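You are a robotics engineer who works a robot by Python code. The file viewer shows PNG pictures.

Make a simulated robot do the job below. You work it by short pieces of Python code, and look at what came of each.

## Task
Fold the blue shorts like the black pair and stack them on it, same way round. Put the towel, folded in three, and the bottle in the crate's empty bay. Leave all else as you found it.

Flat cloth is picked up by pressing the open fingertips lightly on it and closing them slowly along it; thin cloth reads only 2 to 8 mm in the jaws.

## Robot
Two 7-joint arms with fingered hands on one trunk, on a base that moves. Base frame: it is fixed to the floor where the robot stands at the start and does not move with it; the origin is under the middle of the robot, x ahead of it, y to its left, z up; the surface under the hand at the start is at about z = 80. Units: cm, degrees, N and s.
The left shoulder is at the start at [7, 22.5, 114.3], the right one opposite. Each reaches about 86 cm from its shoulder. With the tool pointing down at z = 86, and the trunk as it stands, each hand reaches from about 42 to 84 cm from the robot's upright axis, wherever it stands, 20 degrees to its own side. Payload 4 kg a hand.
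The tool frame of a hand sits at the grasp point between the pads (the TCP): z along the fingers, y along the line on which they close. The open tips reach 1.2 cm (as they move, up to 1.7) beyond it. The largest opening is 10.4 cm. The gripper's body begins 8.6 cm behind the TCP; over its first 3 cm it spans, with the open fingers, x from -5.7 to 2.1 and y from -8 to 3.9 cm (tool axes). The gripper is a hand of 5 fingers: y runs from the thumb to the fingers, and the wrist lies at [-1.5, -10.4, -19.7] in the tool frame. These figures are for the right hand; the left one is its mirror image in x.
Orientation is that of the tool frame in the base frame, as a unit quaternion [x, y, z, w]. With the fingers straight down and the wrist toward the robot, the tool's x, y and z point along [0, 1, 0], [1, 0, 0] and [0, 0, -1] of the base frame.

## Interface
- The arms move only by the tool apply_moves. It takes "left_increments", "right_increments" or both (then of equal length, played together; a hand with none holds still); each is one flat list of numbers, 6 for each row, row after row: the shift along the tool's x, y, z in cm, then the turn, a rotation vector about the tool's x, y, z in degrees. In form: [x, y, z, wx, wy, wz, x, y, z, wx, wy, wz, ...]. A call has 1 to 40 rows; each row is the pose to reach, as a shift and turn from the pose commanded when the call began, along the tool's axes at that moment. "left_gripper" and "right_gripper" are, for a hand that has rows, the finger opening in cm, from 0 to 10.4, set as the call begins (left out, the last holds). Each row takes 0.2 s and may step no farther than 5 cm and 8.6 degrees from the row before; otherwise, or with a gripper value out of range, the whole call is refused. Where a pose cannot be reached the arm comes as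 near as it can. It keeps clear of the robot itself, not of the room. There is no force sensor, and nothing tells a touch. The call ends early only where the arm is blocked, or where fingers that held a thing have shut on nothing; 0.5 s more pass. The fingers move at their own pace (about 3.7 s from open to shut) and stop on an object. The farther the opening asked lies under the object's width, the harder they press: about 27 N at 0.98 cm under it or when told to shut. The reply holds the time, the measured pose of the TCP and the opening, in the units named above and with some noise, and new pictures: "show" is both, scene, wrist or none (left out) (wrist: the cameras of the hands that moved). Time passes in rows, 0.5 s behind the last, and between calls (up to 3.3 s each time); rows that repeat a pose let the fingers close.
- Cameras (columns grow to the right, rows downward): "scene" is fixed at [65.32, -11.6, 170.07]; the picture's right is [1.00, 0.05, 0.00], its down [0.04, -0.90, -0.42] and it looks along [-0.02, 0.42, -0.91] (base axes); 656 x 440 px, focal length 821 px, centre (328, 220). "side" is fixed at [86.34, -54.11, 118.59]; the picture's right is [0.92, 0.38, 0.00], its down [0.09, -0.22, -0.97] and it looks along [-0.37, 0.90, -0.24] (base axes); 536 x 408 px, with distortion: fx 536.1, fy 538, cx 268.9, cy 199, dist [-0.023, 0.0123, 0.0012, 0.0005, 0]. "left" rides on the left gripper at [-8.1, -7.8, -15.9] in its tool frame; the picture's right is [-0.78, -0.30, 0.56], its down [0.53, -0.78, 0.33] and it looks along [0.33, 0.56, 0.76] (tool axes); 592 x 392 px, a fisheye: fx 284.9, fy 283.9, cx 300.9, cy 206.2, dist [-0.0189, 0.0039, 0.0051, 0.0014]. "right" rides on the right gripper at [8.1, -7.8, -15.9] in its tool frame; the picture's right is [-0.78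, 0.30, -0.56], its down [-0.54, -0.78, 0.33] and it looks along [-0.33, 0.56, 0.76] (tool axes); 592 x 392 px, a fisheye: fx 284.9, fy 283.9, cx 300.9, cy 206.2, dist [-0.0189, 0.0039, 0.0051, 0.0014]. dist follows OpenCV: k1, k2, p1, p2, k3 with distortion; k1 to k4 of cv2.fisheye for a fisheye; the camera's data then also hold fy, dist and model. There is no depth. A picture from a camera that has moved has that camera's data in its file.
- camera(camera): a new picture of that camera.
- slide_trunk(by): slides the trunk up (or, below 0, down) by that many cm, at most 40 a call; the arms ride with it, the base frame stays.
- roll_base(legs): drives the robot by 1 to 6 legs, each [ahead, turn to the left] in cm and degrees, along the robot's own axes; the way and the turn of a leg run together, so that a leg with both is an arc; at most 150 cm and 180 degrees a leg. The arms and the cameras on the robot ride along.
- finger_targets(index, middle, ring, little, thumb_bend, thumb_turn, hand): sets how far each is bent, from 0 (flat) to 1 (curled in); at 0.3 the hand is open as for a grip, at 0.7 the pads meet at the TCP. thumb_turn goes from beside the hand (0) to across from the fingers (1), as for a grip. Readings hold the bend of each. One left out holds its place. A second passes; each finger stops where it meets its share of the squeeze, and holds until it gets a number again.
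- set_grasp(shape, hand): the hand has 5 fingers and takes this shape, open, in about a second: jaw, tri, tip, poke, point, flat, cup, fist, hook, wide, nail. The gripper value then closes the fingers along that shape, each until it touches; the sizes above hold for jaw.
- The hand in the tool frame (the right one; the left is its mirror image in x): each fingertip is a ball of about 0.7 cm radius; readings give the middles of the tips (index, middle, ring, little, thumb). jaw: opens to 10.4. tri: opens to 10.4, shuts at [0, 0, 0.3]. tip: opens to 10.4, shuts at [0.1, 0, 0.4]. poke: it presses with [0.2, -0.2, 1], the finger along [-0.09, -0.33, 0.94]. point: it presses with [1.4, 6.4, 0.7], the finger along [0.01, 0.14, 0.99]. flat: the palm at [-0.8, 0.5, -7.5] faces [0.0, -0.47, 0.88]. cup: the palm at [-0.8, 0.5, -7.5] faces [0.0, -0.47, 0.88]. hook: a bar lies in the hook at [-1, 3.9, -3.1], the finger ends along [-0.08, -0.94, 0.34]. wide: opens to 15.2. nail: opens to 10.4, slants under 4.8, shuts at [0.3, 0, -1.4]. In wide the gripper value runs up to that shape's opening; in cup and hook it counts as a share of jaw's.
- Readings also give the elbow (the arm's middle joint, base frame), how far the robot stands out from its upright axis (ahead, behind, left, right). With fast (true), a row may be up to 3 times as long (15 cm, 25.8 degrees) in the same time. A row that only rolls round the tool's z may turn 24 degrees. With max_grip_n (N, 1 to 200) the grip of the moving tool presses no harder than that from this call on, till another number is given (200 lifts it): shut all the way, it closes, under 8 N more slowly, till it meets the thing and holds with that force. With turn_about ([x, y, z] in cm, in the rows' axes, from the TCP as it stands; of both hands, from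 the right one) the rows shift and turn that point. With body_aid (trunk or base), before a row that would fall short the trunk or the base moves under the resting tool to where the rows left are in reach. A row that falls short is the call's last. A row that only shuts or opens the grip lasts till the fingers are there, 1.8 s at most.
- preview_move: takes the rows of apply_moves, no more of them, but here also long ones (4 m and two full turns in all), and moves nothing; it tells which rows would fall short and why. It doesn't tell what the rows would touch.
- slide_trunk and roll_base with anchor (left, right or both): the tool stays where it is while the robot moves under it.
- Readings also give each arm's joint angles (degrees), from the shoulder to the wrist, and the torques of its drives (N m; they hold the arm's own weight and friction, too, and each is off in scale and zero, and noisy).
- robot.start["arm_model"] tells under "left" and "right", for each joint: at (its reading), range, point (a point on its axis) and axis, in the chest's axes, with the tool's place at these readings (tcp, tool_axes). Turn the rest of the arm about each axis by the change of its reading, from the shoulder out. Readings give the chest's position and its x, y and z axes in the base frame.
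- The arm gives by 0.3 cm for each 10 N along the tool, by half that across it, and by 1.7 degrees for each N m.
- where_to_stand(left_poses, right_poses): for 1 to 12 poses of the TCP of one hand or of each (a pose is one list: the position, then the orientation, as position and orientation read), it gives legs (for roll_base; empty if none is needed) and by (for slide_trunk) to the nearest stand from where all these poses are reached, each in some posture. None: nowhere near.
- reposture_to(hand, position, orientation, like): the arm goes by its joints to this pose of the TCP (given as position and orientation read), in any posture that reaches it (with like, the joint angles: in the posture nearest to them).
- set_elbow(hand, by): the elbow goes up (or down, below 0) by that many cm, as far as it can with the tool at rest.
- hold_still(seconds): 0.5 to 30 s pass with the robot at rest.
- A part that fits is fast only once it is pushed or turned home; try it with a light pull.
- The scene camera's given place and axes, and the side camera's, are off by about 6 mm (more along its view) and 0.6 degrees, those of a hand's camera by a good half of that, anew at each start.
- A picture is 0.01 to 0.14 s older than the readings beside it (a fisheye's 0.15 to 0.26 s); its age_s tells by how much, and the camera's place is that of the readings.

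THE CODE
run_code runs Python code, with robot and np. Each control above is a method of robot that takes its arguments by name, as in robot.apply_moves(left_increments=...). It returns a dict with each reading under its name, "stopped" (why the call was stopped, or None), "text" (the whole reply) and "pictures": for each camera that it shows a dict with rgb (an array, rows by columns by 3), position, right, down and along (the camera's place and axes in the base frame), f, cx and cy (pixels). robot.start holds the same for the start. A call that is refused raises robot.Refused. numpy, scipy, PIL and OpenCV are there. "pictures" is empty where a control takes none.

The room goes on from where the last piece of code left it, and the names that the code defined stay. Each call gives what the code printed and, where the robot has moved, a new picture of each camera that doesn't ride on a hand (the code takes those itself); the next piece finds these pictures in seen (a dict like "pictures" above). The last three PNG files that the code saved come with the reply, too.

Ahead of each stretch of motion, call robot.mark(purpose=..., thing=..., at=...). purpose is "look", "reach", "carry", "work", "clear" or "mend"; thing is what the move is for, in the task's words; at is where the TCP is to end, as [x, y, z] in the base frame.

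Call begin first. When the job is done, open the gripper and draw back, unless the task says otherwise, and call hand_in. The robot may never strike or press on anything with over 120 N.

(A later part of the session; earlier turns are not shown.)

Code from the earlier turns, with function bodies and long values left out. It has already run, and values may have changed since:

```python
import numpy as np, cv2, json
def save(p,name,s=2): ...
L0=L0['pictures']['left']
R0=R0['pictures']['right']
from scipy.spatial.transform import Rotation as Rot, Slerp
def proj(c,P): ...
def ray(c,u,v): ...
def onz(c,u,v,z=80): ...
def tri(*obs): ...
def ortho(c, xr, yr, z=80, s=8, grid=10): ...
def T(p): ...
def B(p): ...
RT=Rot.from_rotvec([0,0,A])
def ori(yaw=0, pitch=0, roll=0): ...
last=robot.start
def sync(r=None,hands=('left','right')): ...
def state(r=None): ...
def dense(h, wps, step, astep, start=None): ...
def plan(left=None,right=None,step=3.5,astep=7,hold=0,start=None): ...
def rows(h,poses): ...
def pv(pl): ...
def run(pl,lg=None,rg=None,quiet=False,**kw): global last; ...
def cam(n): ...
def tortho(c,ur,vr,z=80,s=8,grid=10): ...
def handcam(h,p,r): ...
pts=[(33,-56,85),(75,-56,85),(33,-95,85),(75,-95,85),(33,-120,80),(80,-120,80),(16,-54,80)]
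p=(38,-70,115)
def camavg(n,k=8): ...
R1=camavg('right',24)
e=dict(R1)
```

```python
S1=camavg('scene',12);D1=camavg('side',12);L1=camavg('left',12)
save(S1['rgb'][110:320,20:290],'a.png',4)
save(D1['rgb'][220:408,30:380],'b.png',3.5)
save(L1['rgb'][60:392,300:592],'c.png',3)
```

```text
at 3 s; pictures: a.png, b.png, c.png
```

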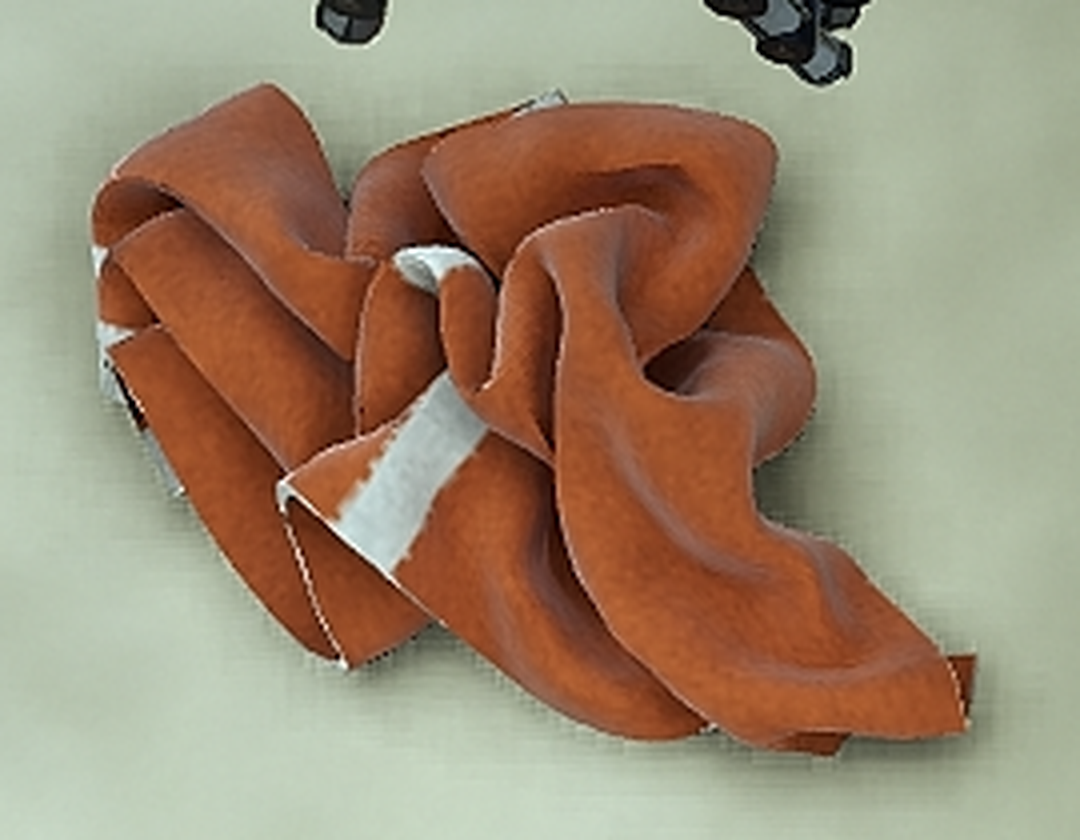

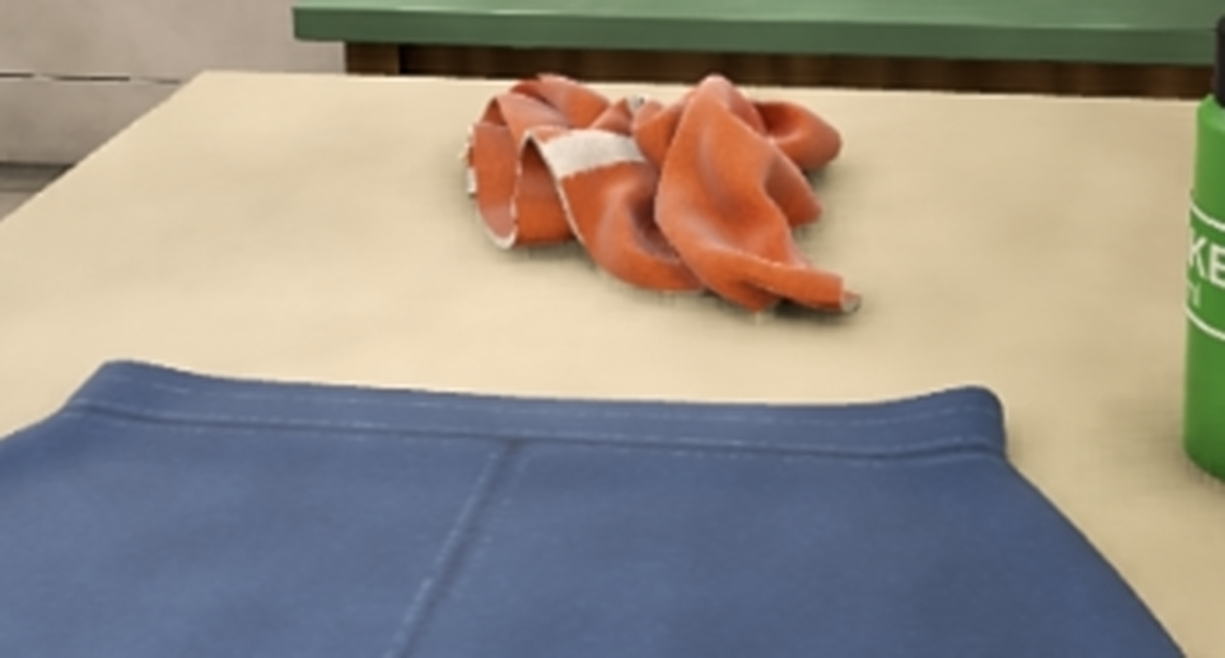

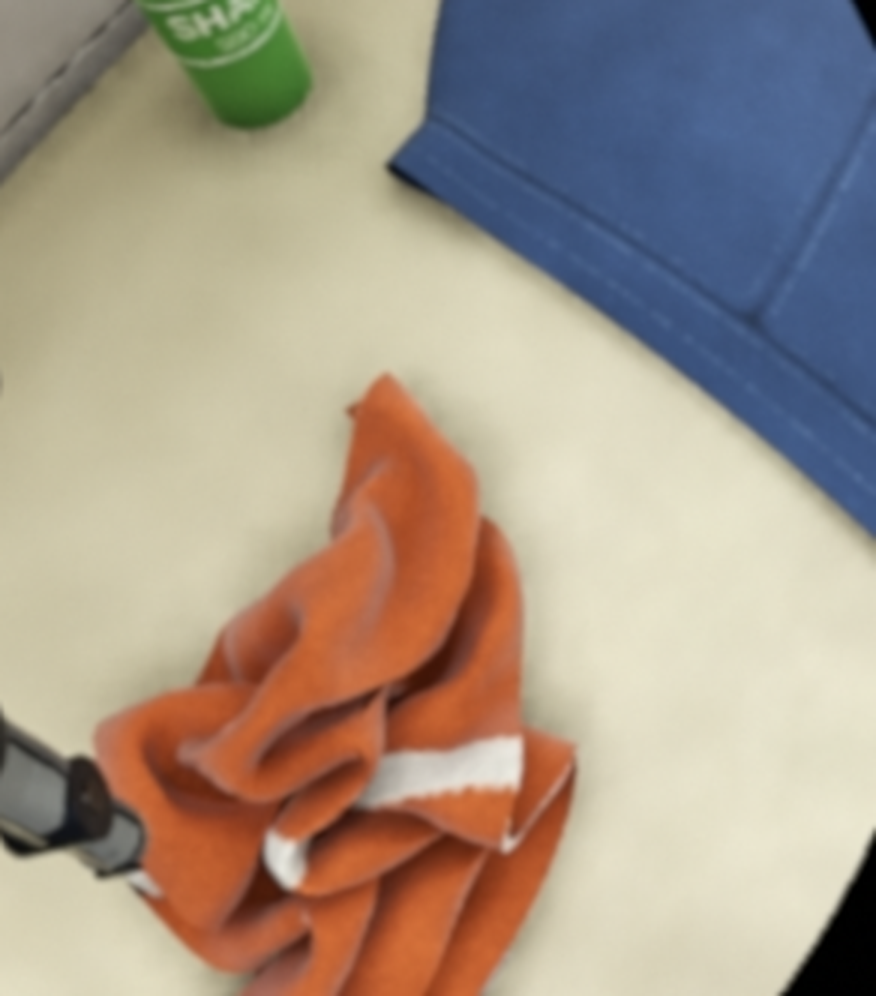

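```python
save(tortho(R1,(-150,100),(-300,-20),z=0,s=3.5,grid=20),'o1.png',1)
save(R1['rgb'][250:392,330:592],'a.png',4)
for z in (0,40,80): print(T(onz(R1,428,390,z)).round(0))
print(T(R1['position']))
# crate: triangulate corners between R0 and R1
print('rim near-left',T(tri((R0,375,381),(R1,160,356))[0]),tri((R0,375,381),(R1,160,356))[1])
save(R0['rgb'][190:392,300:480],'b.png',5)
AM=robot.start['arm_model']
def fk(h,q):
    m=AM[h];Rm=np.eye(3);t=np.zeros(3);pts=[];axs=[]
    for i in range(7):
        a=np.array(m['axis'][i]);a=a/np.linalg.norm(a);p=np.array(m['point'][i])
        pts.append(Rm@p+t);axs.append(Rm@a)
        Ri=Rot.from_rotvec(a*np.radians(q[i]-m['at'][i])).as_matrix()
        t=Rm@(p-Ri@p)+t;Rm=Rm@Ri
    return Rm@np.array(m['tcp'])+t,Rm@np.array(m['tool_axes']).T,np.array(pts),np.array(axs)
p,Rm,pts,_=fk('right',last['right_joint angles']);print(p+last['chest position'],last['right_position'],np.linalg.norm(pts[3]-pts[1]),np.linalg.norm(pts[5]-pts[3]))
```

```text
[-157. -162.    0.]
[ -96. -131.   40.]
[ -36. -100.   80.]
[ 42.40409007 -60.28806139 131.27      ]
rim near-left [ 32.98678426 -57.08688172  86.06      ] [0.09, 0.09]
[ 56.52727338 -56.18937724 115.12765151] [56.54, -56.22, 115.03] 33.06221984495046 31.065518936007898
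at 3 s; pictures: o1.png, a.png, b.png
```

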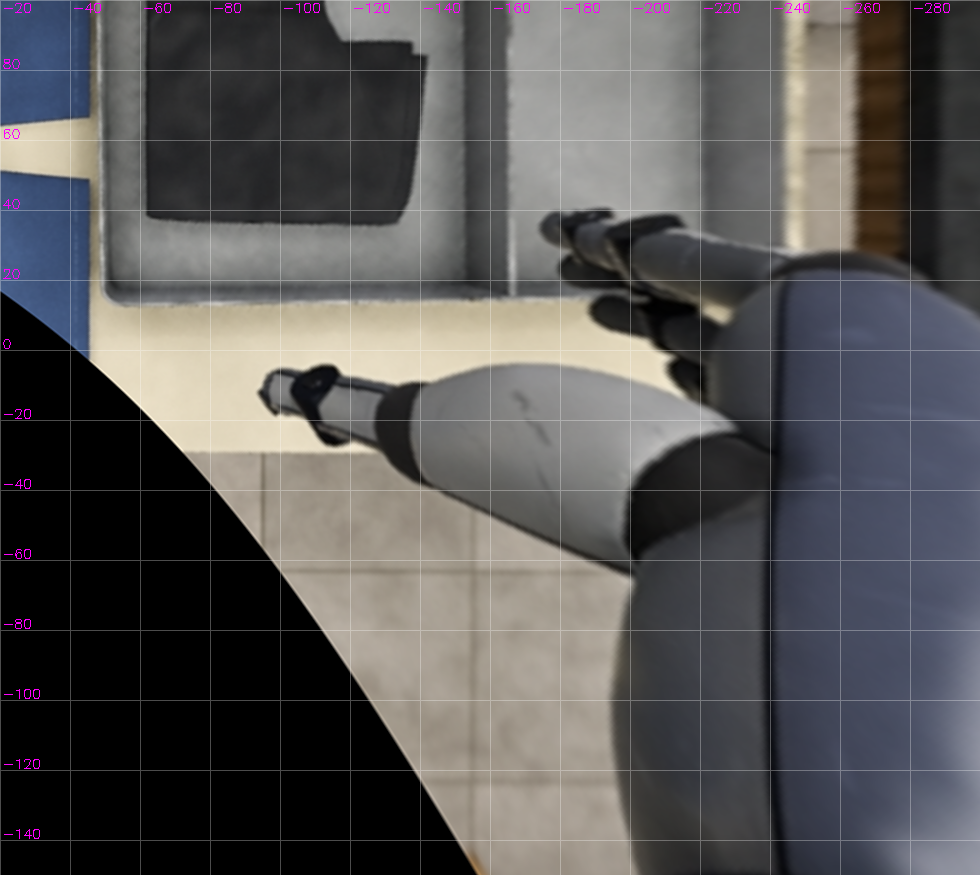

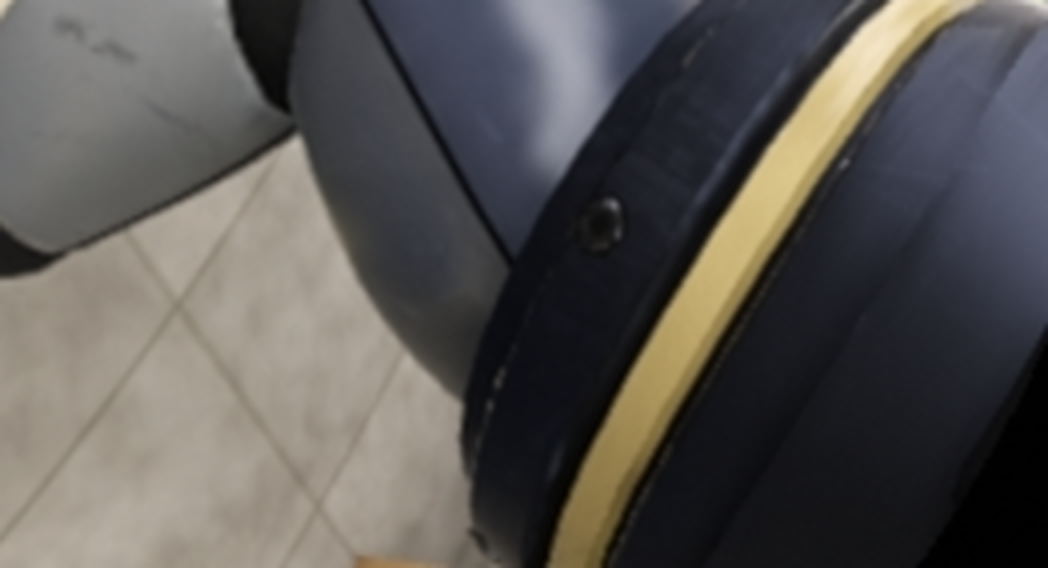

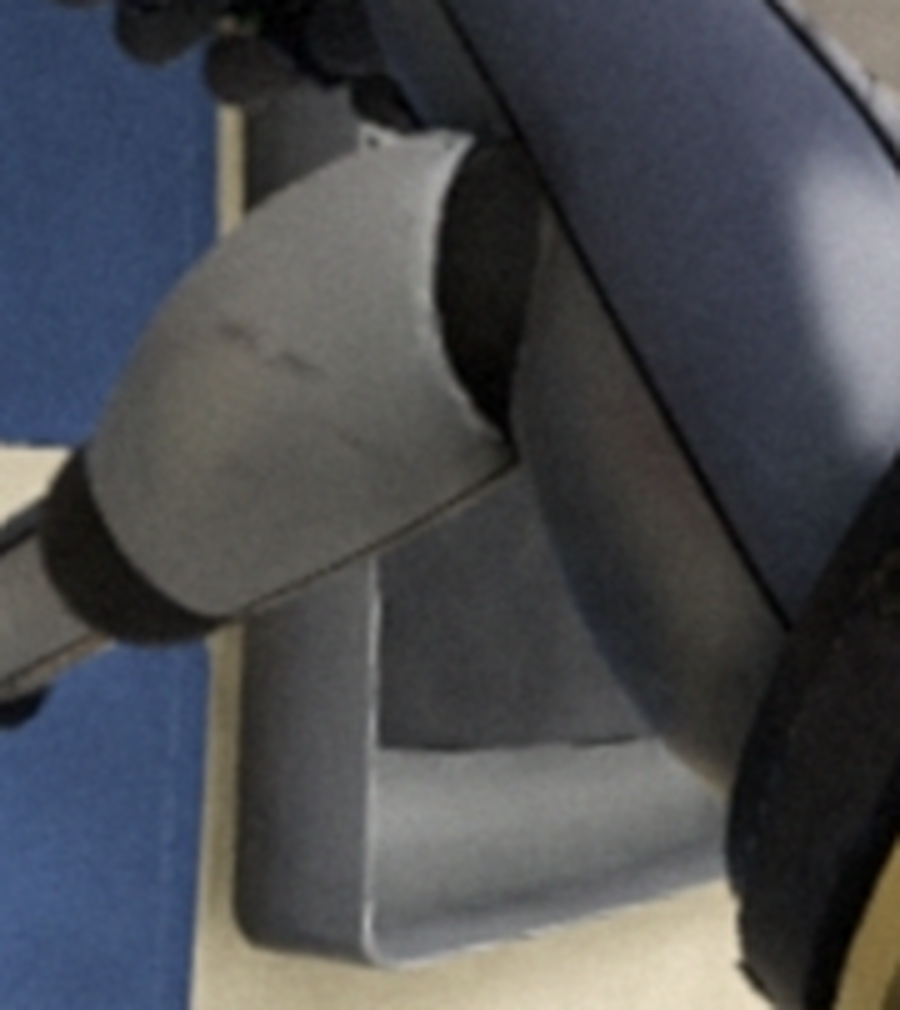

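```python
save(tortho(R1,(20,90),(-130,-45),z=86,s=12,grid=5),'o1.png',1)
R0a=R0
save(tortho(R0,(20,90),(-65,5),z=80.5,s=12,grid=5),'o2.png',1)
from scipy.optimize import least_squares
def ik(h,p,r,stand,q0=None,zc=114.3,tries=4):
    # p table pos; r Rot base; stand=(u,v,heading table)
    Rc=(RT*Rot.from_euler('z',stand[2],degrees=True)).as_matrix()
    pc=Rc.T@(B(p)-B((stand[0],stand[1],zc)));Rg=Rc.T@r.as_matrix()
    m=AM[h];lo,hi=np.array(m['range']).T
    best=None
    seeds=[q0 if q0 is not None else last[h+'_joint angles']]
    sg=1 if h=='left' else -1
    seeds+=[[45,40,-20,90,sg*90,-sg*80,sg*60],[90,45,-80,100,sg*110,-sg*85,sg*105],[10,30,0,100,sg*80,-sg*70,sg*20]][:tries-1]
    for s in seeds:
        s=np.clip(s,lo+2.1,hi-2.1)
        def f(q):
            t,Rm,pts,_=fk(h,q)
            return np.r_[t-pc,Rot.from_matrix(Rm@Rg.T).as_rotvec()*30,(q-s)*2e-4]
        o=least_squares(f,s,bounds=(lo+2,hi-2),max_nfev=60)
        e=np.linalg.norm(o.fun[:6])
        if best is None or e<best[0]-0.02: best=(e,o.x)
        if e<0.03: break
    el=T(Rc@fk(h,best[1])[2][3])+np.array([stand[0],stand[1],zc])
    return round(best[0],2),best[1].round(0).tolist(),el.round(0).tolist()
for st in [(-3,-30,0),(-5,-30,8),(-6,-33,15)]:
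    print(st)
    print(ik('right',(78,-49.5,81.3),ori(0),st));print(ik('left',(66,-8.5,81.3),ori(0),st))
    for zc in(114.3,140):
      print(zc,ik('right',(16,-49.5,83),ori(0,20),st,zc=zc));print(ik('left',(29,-8.5,83),ori(0,20),st,zc=zc))
```

```text
(-3, -30, 0)
(np.float64(0.75), [79.0, 3.0, -97.0, 10.0, -90.0, 40.0, -170.0], [36.0, -52.0, 108.0])
(np.float64(0.0), [53.0, 29.0, -49.0, 75.0, 34.0, -67.0, 33.0], [28.0, 7.0, 97.0])
114.3 (np.float64(6.31), [-64.0, 49.0, -39.0, 142.0, -90.0, -60.0, 98.0], [-16.0, -76.0, 103.0])
(np.float64(5.99), [-22.0, 60.0, -40.0, 142.0, -38.0, -62.0, 83.0], [-1.0, 20.0, 97.0])
140 (np.float64(0.0), [-56.0, -7.0, 4.0, 105.0, -36.0, 11.0, 30.0], [-22.0, -48.0, 120.0])
(np.float64(0.0), [-1.0, 49.0, -74.0, 103.0, -55.0, -59.0, 113.0], [4.0, 16.0, 117.0])
(-5, -30, 8)
(np.float64(0.0), [77.0, 16.0, -85.0, 17.0, -103.0, 42.0, -167.0], [37.0, -54.0, 107.0])
(np.float64(0.0), [61.0, 14.0, -55.0, 56.0, 36.0, -61.0, 27.0], [26.0, 4.0, 100.0])
114.3 (np.float64(6.06), [-64.0, 52.0, -42.0, 142.0, -90.0, -70.0, 103.0], [-10.0, -79.0, 104.0])
(np.float64(3.37), [-7.0, 48.0, -39.0, 142.0, -16.0, -64.0, 57.0], [-6.0, 16.0, 91.0])
140 (np.float64(0.0), [-57.0, -13.0, 9.0, 104.0, -35.0, 12.0, 31.0], [-22.0, -48.0, 121.0])
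(np.float64(0.0), [-16.0, 33.0, -42.0, 100.0, -53.0, -33.0, 84.0], [-10.0, 9.0, 112.0])
(-6, -33, 15)
(np.float64(0.0), [77.0, 29.0, -88.0, 33.0, -110.0, 44.0, -152.0], [38.0, -59.0, 108.0])
(np.float64(0.0), [67.0, 2.0, -54.0, 36.0, 40.0, -54.0, 15.0], [25.0, -2.0, 103.0])
114.3 (np.float64(5.49), [-64.0, 43.0, -46.0, 142.0, -93.0, -73.0, 99.0], [-9.0, -79.0, 102.0])
(np.float64(0.6), [6.0, 52.0, -45.0, 142.0, -5.0, -65.0, 56.0], [-8.0, 16.0, 93.0])
140 (np.float64(0.0), [-57.0, -21.0, 12.0, 104.0, -28.0, 14.0, 22.0], [-21.0, -48.0, 122.0])
(np.float64(0.0), [-14.0, 28.0, -35.0, 97.0, -38.0, -23.0, 63.0], [-14.0, 3.0, 111.0])
at 3 s; pictures: o1.png, o2.png
```

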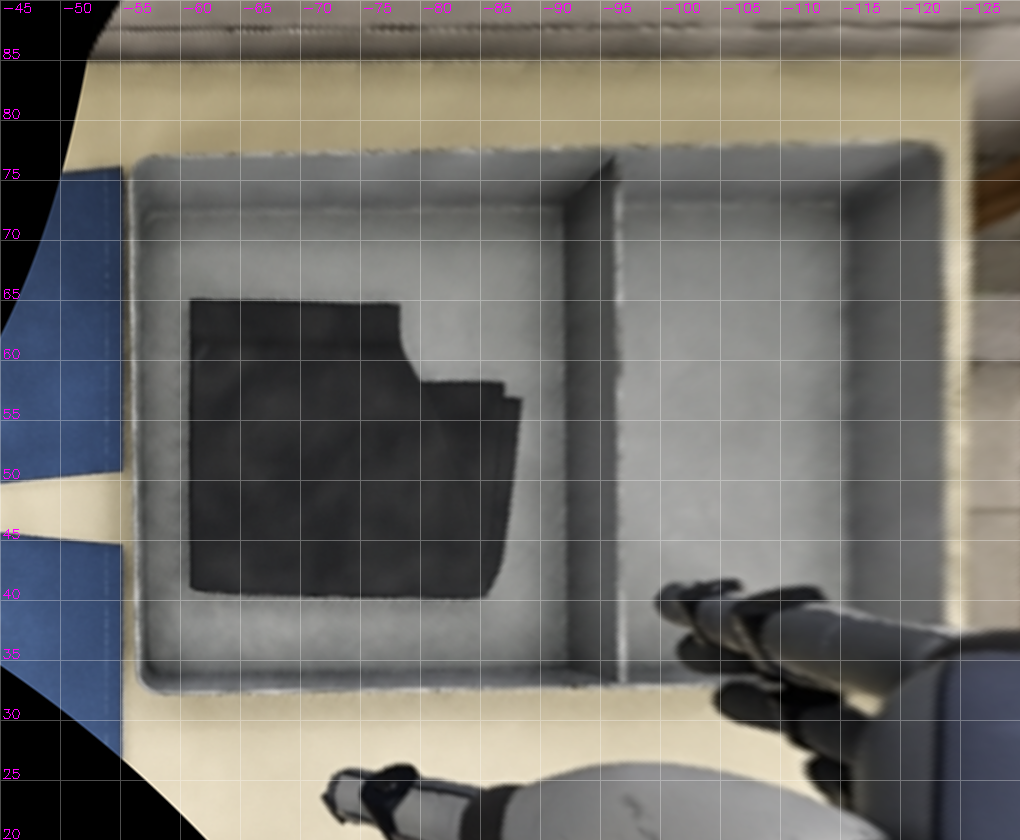

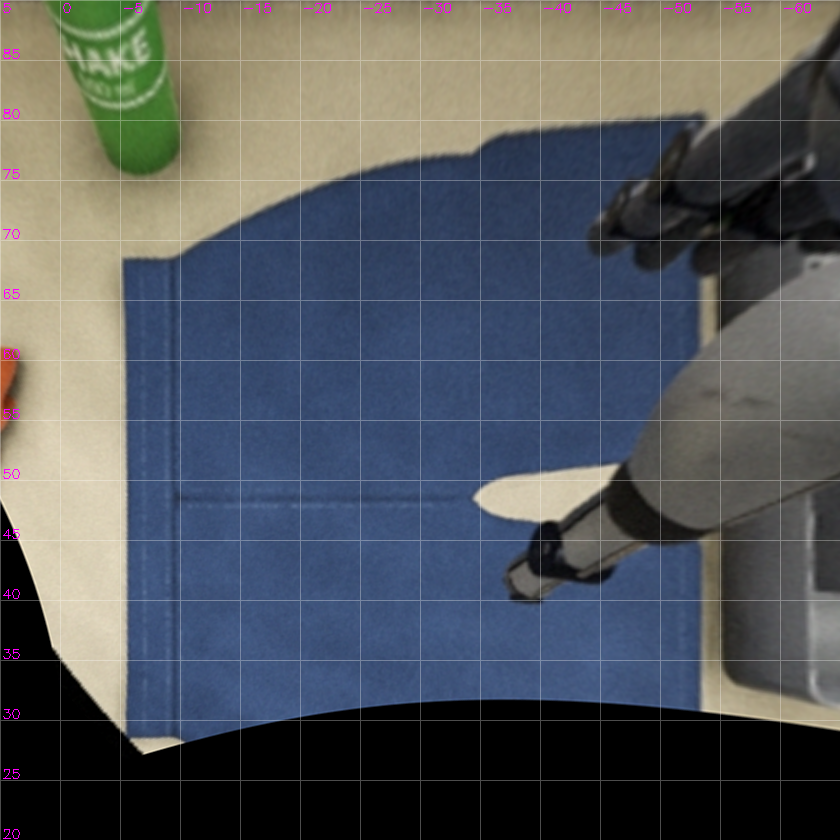

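```python
def chk(st,items,zc=114.3):
    for n,h,p,r in items:
        e,q,el=ik(h,p,r,st,zc=zc);print(f'{n:14s}{h:6s}',float(e),q,el)
chk((-1,-28,0),[('f1 start','right',(78.7,-49.5,81.3),ori(0)),('f1 start','left',(66,-8.5,81.3),ori(0)),('f1 apex','right',(59,-49.5,105),ori(0,10)),('f1 apex','left',(58,-8.5,93),ori(0,10))])
for st in [(-22,-28,0),(-20,-26,-10)]:
  print(st)
  chk(st,[('f1 end','right',(17,-49.5,83),ori(0,20)),('f1 end','left',(29,-8.5,83),ori(0,20)),
   ('f2 start','right',(32,-8,82),ori(90)),('f2 start','left',(45,-8,82),ori(-90)),('f2 end','right',(32,-46,83),ori(90,20)),('f2 end','left',(45,-46,83),ori(-90)),
   ('pick','right',(23,-23,82),ori(-78)),('pick','left',(45,-23,82),ori(-102))])
print(robot.where_to_stand(left_poses=[list(B((66,-8.5,81.3)))+list(ori(0).as_quat())],right_poses=[list(B((78.7,-49.5,81.3)))+list(ori(0).as_quat())])['text'])
```

```text
f1 start      right  0.0 [77.0, 10.0, -83.0, 21.0, -108.0, 43.0, -165.0] [38.0, -54.0, 107.0]
f1 start      left   0.0 [51.0, 30.0, -49.0, 81.0, 32.0, -70.0, 37.0] [30.0, 9.0, 97.0]
f1 apex       right  0.0 [97.0, 53.0, -83.0, 110.0, -122.0, 74.0, -120.0] [27.0, -76.0, 117.0]
f1 apex       left   0.0 [61.0, 48.0, -61.0, 113.0, 35.0, -78.0, 58.0] [27.0, 18.0, 104.0]
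(-22, -28, 0)
f1 end        right  2.17 [-21.0, -21.0, 11.0, 142.0, 8.0, -63.0, -26.0] [-24.0, -39.0, 85.0]
f1 end        left   0.0 [26.0, 51.0, -52.0, 127.0, 1.0, -70.0, 67.0] [-4.0, 19.0, 95.0]
f2 start      right  0.0 [59.0, -13.0, -54.0, 51.0, -117.0, 70.0, 138.0] [13.0, -41.0, 99.0]
f2 start      left   0.0 [72.0, 18.0, -58.0, 26.0, 97.0, -84.0, -90.0] [16.0, 3.0, 105.0]
f2 end        right  0.0 [50.0, 46.0, -54.0, 77.0, -62.0, 70.0, 102.0] [4.0, -73.0, 100.0]
f2 end        left   4.35 [79.0, -21.0, -90.0, 10.0, 119.0, -59.0, -71.0] [14.0, -19.0, 108.0]
pick          right  0.0 [81.0, -9.0, -103.0, 78.0, -105.0, 113.0, -14.0] [17.0, -43.0, 109.0]
pick          left   0.96 [78.0, -3.0, -78.0, 7.0, 114.0, -82.0, -98.0] [17.0, -9.0, 108.0]
(-20, -26, -10)
f1 end        right  0.7 [-20.0, -10.0, 1.0, 142.0, 7.0, -67.0, -18.0] [-25.0, -42.0, 83.0]
f1 end        left   0.0 [16.0, 62.0, -48.0, 137.0, -5.0, -76.0, 79.0] [1.0, 22.0, 99.0]
f2 start      right  0.0 [70.0, -19.0, -82.0, 46.0, -89.0, 58.0, 136.0] [14.0, -42.0, 104.0]
f2 start      left   0.0 [60.0, 42.0, -54.0, 59.0, 99.0, -78.0, -73.0] [17.0, 11.0, 102.0]
f2 end        right  0.0 [55.0, 34.0, -56.0, 70.0, -65.0, 76.0, 100.0] [3.0, -70.0, 99.0]
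f2 end        left   0.35 [78.0, -15.0, -70.0, 7.0, 100.0, -64.0, -69.0] [19.0, -21.0, 108.0]
pick          right  0.0 [80.0, -17.0, -104.0, 76.0, -107.0, 113.0, -18.0] [15.0, -43.0, 109.0]
pick          left   0.0 [67.0, 24.0, -62.0, 50.0, 98.0, -78.0, -75.0] [21.0, 1.0, 103.0]
legs: [[15.0, 0.0], [0.0, 30.0]]
by: 0.0
at 3 s; pictures: scene, side
```

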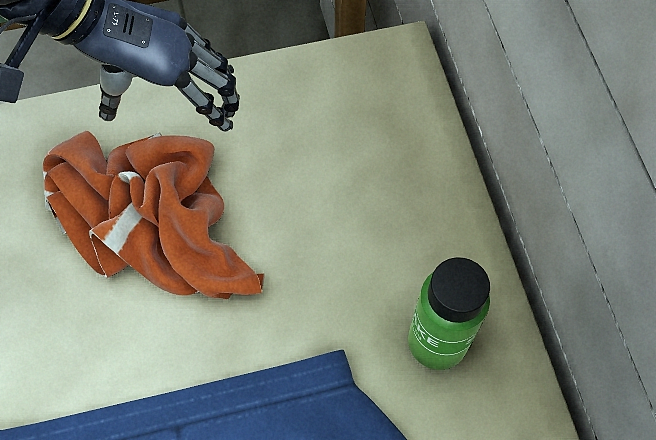

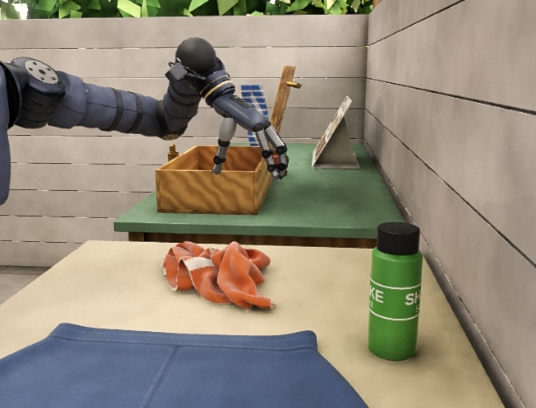

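```python
def stand(r=None):
    r=r or last;x,y,h=r['robot x, y, heading'];p=T((x,y,0));return np.array([p[0],p[1],h-16.7])
def sim(st,legs):
    u,v,h=st;tr=[]
    for d,t in legs:
        for i in range(20):
            hm=np.radians(h+t/40);u+=d/20*np.cos(hm);v+=d/20*np.sin(hm);h+=t/20;tr.append((u,v,h))
    return np.array(tr)
def roll(legs,**kw):
    global last
    last=robot.roll_base(legs=[[round(float(a),1),round(float(b),1)] for a,b in legs],**kw)
    if last['stopped']: print(last['text'])
    sync();state();print('stand',stand().round(1));return last
def solve2(st,first,goal,x0):
    # free: two arcs after the given first legs
    def f(x):
        e=sim(st,first+[[x[0],x[1]],[x[2],x[3]]])[-1]
        return np.r_[e-goal,(x-np.array(x0))*1e-3]
    x=least_squares(f,np.array(x0,float)).x;L=first+[[x[0],x[1]],[x[2],x[3]]];tr=sim(st,L)
    print('legs',np.round(L,1).tolist(),'end',tr[-1].round(1),'u range',tr[:,0].min().round(1),tr[:,0].max().round(1));return L
Lg=solve2(stand(),[[-10,-75]],np.array([-1,-28,0]),[28,0,8,92])
robot.mark(purpose='reach',thing='far edge of the blue shorts',at=B((78.7,-49.5,81.5)).tolist())
run(plan(right=[(T((50,-21.5,106)),ori(-16.7))]),rg=5.0)
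print(last['right_fingertips'],last['right_bend'])
roll(Lg[:1])
Ra=cam('right');La=cam('left');save(Ra,'r.png',1.5);save(La,'l.png',1.5)
```

```text
legs [[-10.0, -75.0], [29.9, -0.3], [8.5, 92.1]] end [ -1. -28.  -0.] u range -6.3 -0.3
left T [ 54.27  16.5  100.69] cmdT [ 54.24  16.47 100.75] angerr 0.0 w 10.36 q [47.2, 69.3, -27.5, 127.0, 64.1, -89.8, 43.9] elb [ 32.  46. 107.]
right T [ 41.74 -34.9  106.01] cmdT [ 41.71 -34.96 106.  ] angerr 0.2 w 5.04 q [104.6, 58.9, -84.3, 122.2, -107.1, 84.7, -116.3] elb [ 10. -55. 119.]
t 5.8 stopped None base [0.21, -0.12, -0.1] chest [0.02, 0.04, 114.29]
[[0.54, 3.22, 0.37], [-1.14, 3.28, 0.34], [-2.71, 3.3, -0.05], [-4.28, 3.51, -1.17], [0.02, -3.29, 0.24]] [0.51, 0.5, 0.51, 0.51, 0.51, 1.0]
left T [ 23.74 -41.15 100.79] cmdT [ 23.74 -41.15 100.79] angerr 0.0 w 10.36 q [47.3, 69.3, -27.4, 127.0, 64.1, -90.0, 43.9] elb [ 47. -12. 107.]
right T [-29.17 -41.39 106.04] cmdT [-29.17 -41.39 106.04] angerr 0.0 w 5.04 q [104.6, 58.9, -84.2, 122.3, -107.1, 84.8, -116.3] elb [-56. -15. 119.]
t 9.6 stopped None base [-7.22, 5.7, -76.1] chest [-7.3, 5.63, 114.29]
stand [ -5.3   7.5 -92.8]
at 10 s; pictures: scene, side, r.png, l.png
```

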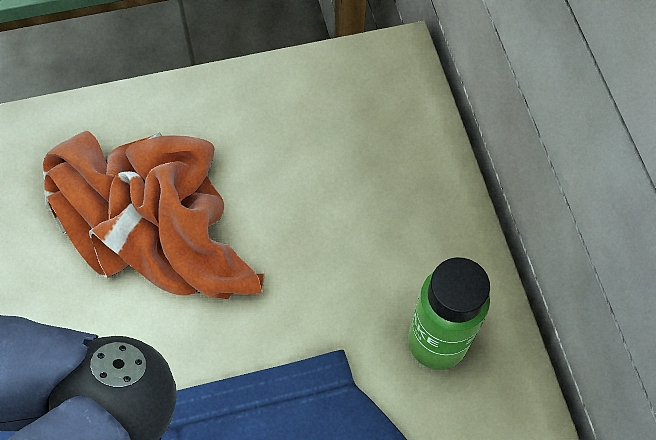

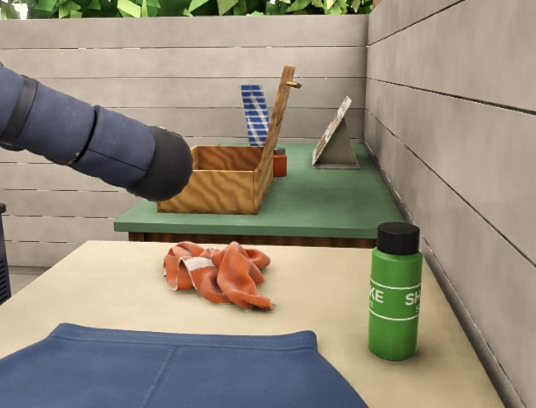

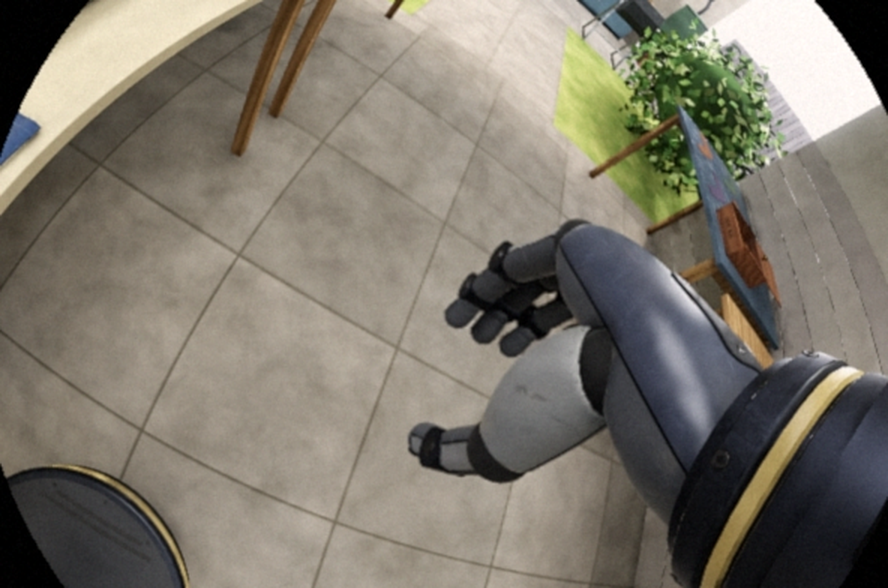

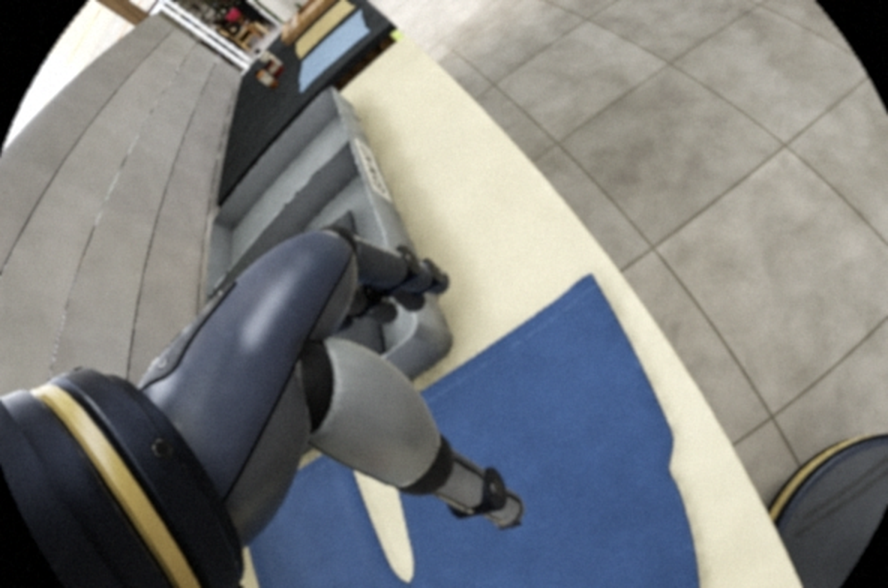

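```python
La=camavg('left',6)
Lg=solve2(stand(),[],np.array([-1.5,-28,0]),[28,0,8,92])
roll(Lg)
Rb=camavg('right',4);Lb=camavg('left',4)
save(tortho(La,(5,70),(-70,-5),z=80.3,s=10,grid=5),'o1.png',1)
save(tortho(Rb,(20,95),(-100,-20),z=80.3,s=10,grid=5),'o2.png',1)
save(tortho(Lb,(20,95),(-40,40),z=80.3,s=10,grid=5),'o3.png',1)
```

```text
legs [[30.1, 0.1], [8.4, 92.7]] end [ -1.5 -28.   -0. ] u range -6.7 -1.5
left T [ 45.53   3.61 100.72] cmdT [ 45.53   3.61 100.72] angerr 0.0 w 10.36 q [47.2, 69.3, -27.4, 127.0, 64.1, -89.9, 43.9] elb [ 15.  25. 107.]
right T [ 48.59 -49.19 106.01] cmdT [ 48.59 -49.19 106.01] angerr 0.0 w 5.04 q [104.5, 58.8, -84.2, 122.3, -107.1, 84.9, -116.2] elb [ 24. -78. 119.]
t 15.7 stopped None base [6.73, -27.58, 17.4] chest [6.65, -27.36, 114.29]
stand [ -1.5 -28.4   0.7]
at 16 s; pictures: scene, side, o1.png, o2.png, o3.png
```

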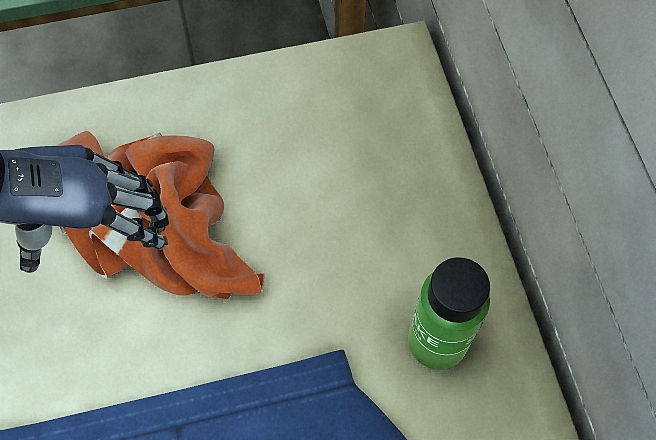

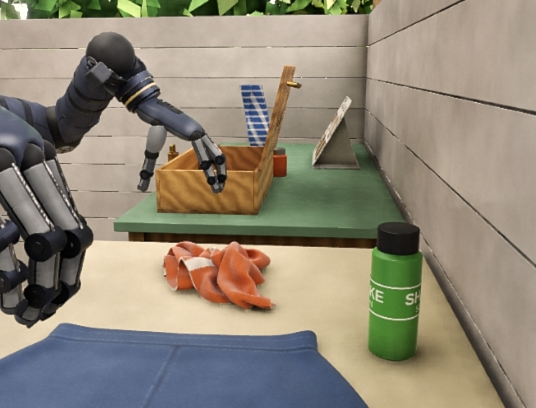

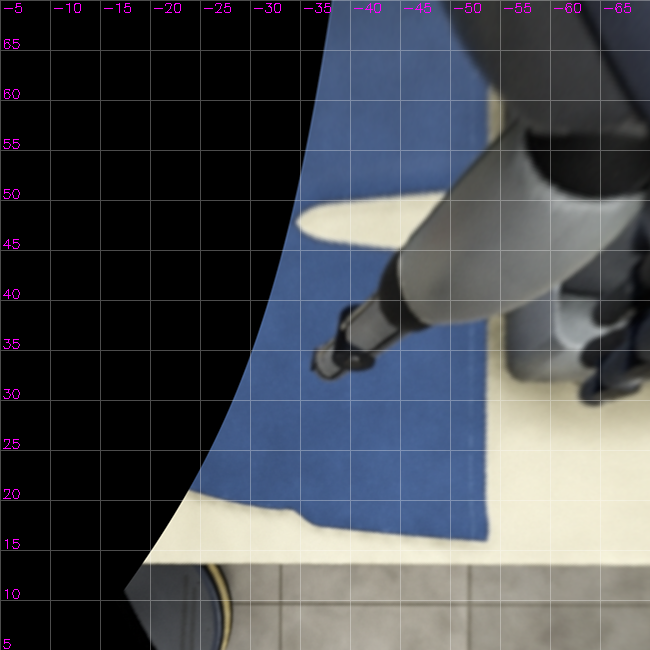

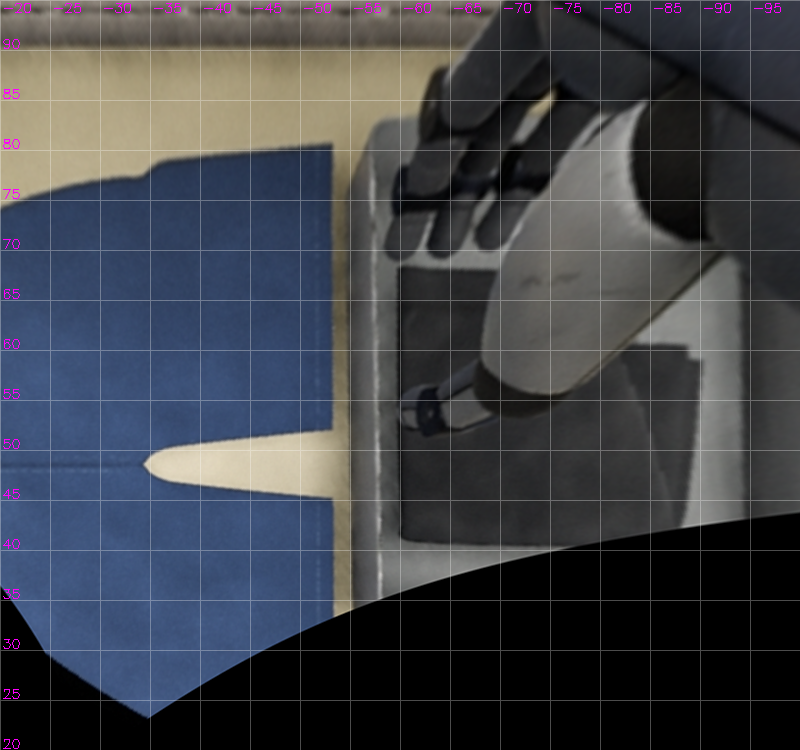

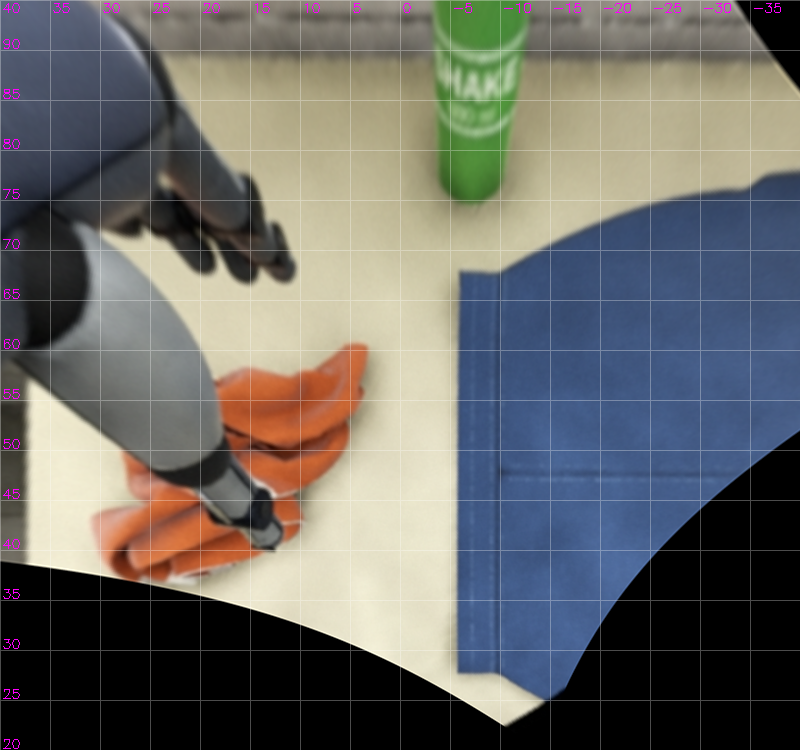

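```python
pl=plan(left=[((63,-8.5,92),ori(0)),((65.3,-8.8,86),ori(0)),((65.3,-8.8,83.2),ori(0))],right=[((74,-48.5,93),ori(0)),((78.2,-48.8,87),ori(0)),((78.2,-48.8,83.2),ori(0))],step=3)
r=pv(pl)
if 'every row' in r['text']:
    run(pl,lg=5.0)
    Rb=camavg('right',3);Lb=camavg('left',3);save(Rb,'r.png',2);save(Lb,'l.png',2)
    print(last['left_joint torques'],last['right_joint torques'])
```

```text
15 rows: every row is in reach
left fingertips at the last pose, as now bent (base frame): [[70.8, 11.4, 82.9], [70.4, 13.0, 82.8], [70.0, 14.7, 83.2], [69.3, 16.0, 85.1], [59.4, 8.6, 83.0]]
right fingertips at the last pose, as now bent (base frame): [[91.8, -22.8, 82.9], [92.4, -24.4, 82.9], [92.8, -25.9, 83.3], [93.5, -27.4, 84.5], [85.7, -25.2, 83.0]]
left T [65.25 -8.85 83.22] cmdT [65.3 -8.8 83.2] angerr 0.2 w 4.93 q [53.2, 30.3, -50.7, 82.6, 33.4, -72.0, 38.5] elb [29. 10. 98.]
right T [ 78.13 -48.79  83.22] cmdT [ 78.2 -48.8  83.2] angerr 0.2 w 5.04 q [78.9, 13.5, -86.5, 27.7, -108.0, 45.3, -159.8] elb [ 38. -56. 108.]
t 19.2 stopped None base [6.73, -27.58, 17.3] chest [6.6, -27.37, 114.25]
[17.17, 1.81, 6.5, 3.85, -0.49, 0.68, -0.05] [21.23, 0.66, 3.04, 1.03, -0.44, -0.79, -0.05]
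at 19 s; pictures: scene, side, r.png, l.png
```

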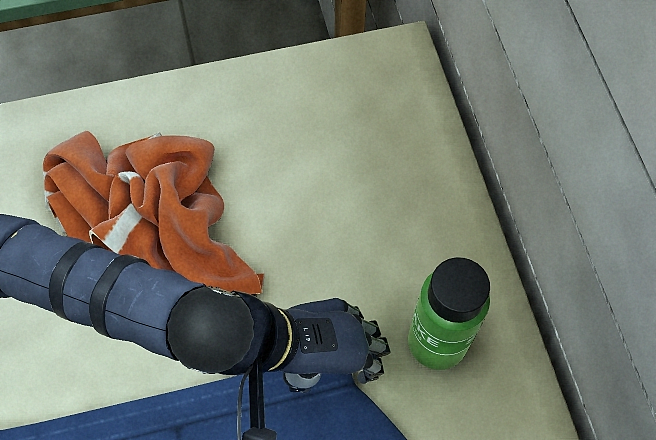

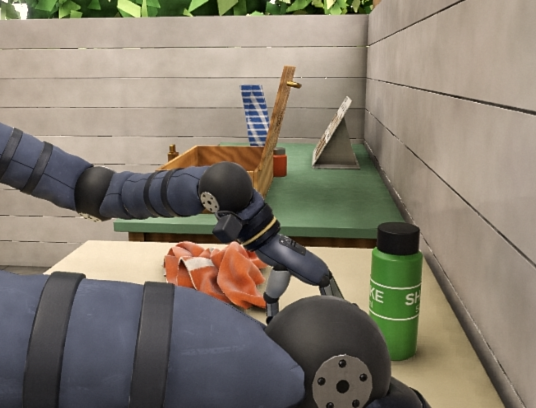

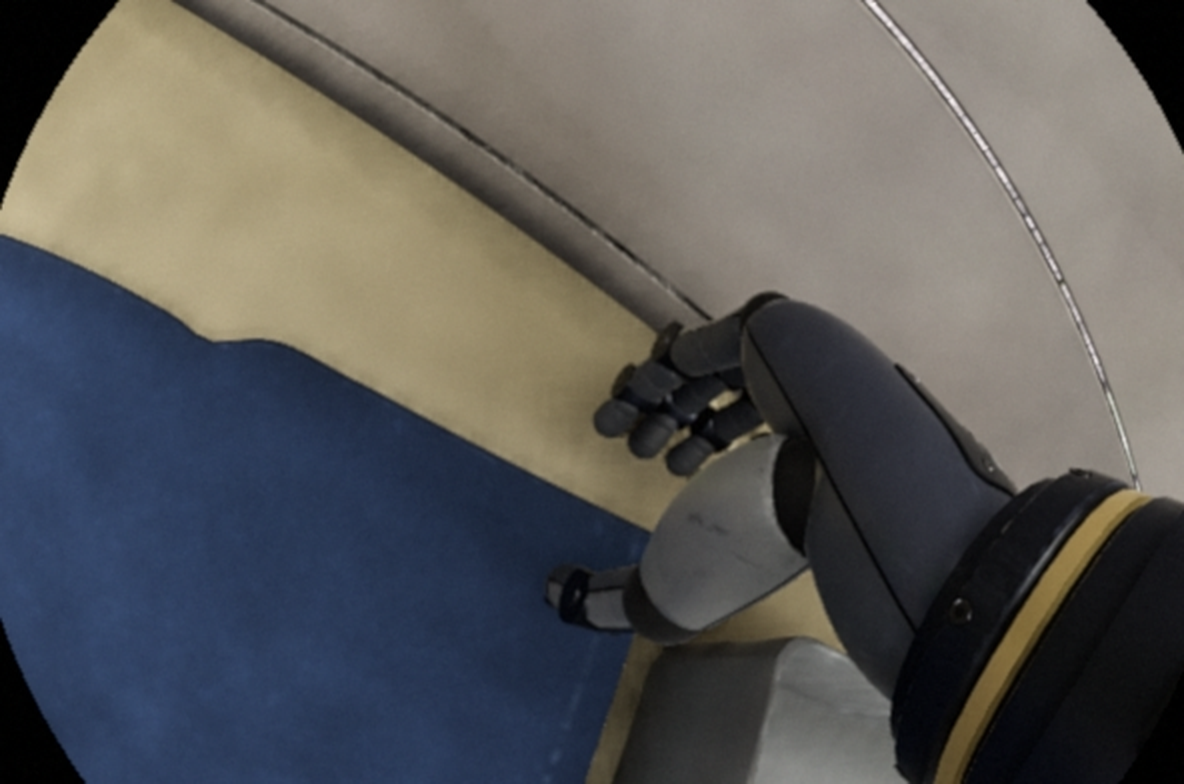

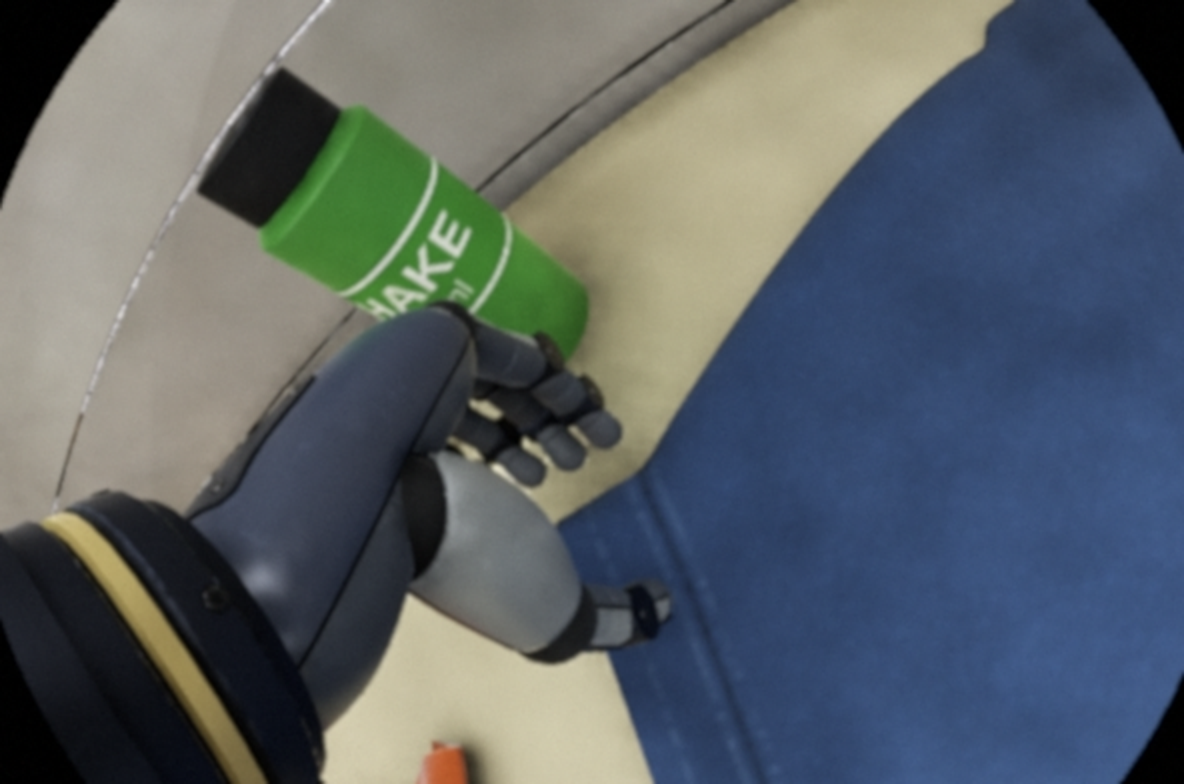

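```python
print('notch',T(tri((Rb,106,171),(R0,268,135),(Lb,492,24))[0]),tri((Rb,106,171),(R0,268,135),(Lb,492,24))[1])
def force(h,r,r0):
    q=r[h+'_joint angles'];t,Rm,pts,ax=fk(h,q)
    J=np.array([np.cross(ax[i],(t-pts[i])/100) for i in range(7)])
    dt=np.array(r[h+'_joint torques'])-np.array(r0[h+'_joint torques'])
    return -np.linalg.lstsq(J,dt,rcond=None)[0].round(1)
def tips(h,r=None):
    r=r or last
    return T(Rot.from_quat(r[h+'_orientation']).apply(r[h+'_fingertips'])+r[h+'_position']).round(2)
def show(r0=None):
    for h in('left','right'):
        print(h,'tips',tips(h).tolist(),'bend',last[h+'_bend'],'F',force(h,last,r0) if r0 else '')
free=last
run(plan(left=[((65.3,-8.6,81.0),ori(0))],right=[((78.2,-49,81.0),ori(0))],step=0.6))
show(free)
Rb=camavg('right',2);Lb=camavg('left',2);save(np.hstack([Lb['rgb'][130:392,200:460],Rb['rgb'][130:392,140:400]]),'r.png',2.5)
```

```text
notch [ 76.81242418 -34.47701252  80.4       ] [0.19, 0.43, 0.6]
left T [65.23 -8.69 81.33] cmdT [65.3 -8.6 81. ] angerr 0.3 w 4.93 q [51.5, 30.0, -51.0, 81.1, 32.4, -69.5, 38.4] elb [29. 10. 97.]
right T [ 78.11 -48.96  81.29] cmdT [ 78.2 -49.   81. ] angerr 0.2 w 5.0 q [77.1, 11.3, -85.8, 22.7, -106.7, 43.0, -163.1] elb [ 38. -55. 107.]
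t 20.5 stopped None base [6.73, -27.58, 17.3] chest [6.52, -27.37, 114.27]
left tips [[68.35, -9.25, 81.0], [68.52, -7.56, 80.96], [68.46, -6.07, 81.31], [68.77, -4.46, 82.49], [62.07, -8.63, 81.02]] bend [0.51, 0.51, 0.51, 0.51, 0.51, 1.0] F [-1.   0.9  4.6]
right tips [[81.32, -48.41, 80.93], [81.39, -50.09, 80.95], [81.41, -51.66, 81.34], [81.62, -53.23, 82.46], [74.82, -48.95, 81.04]] bend [0.51, 0.5, 0.51, 0.51, 0.51, 1.0] F [-0.4 -0.1  3.2]
at 20 s; pictures: scene, side, r.png
```

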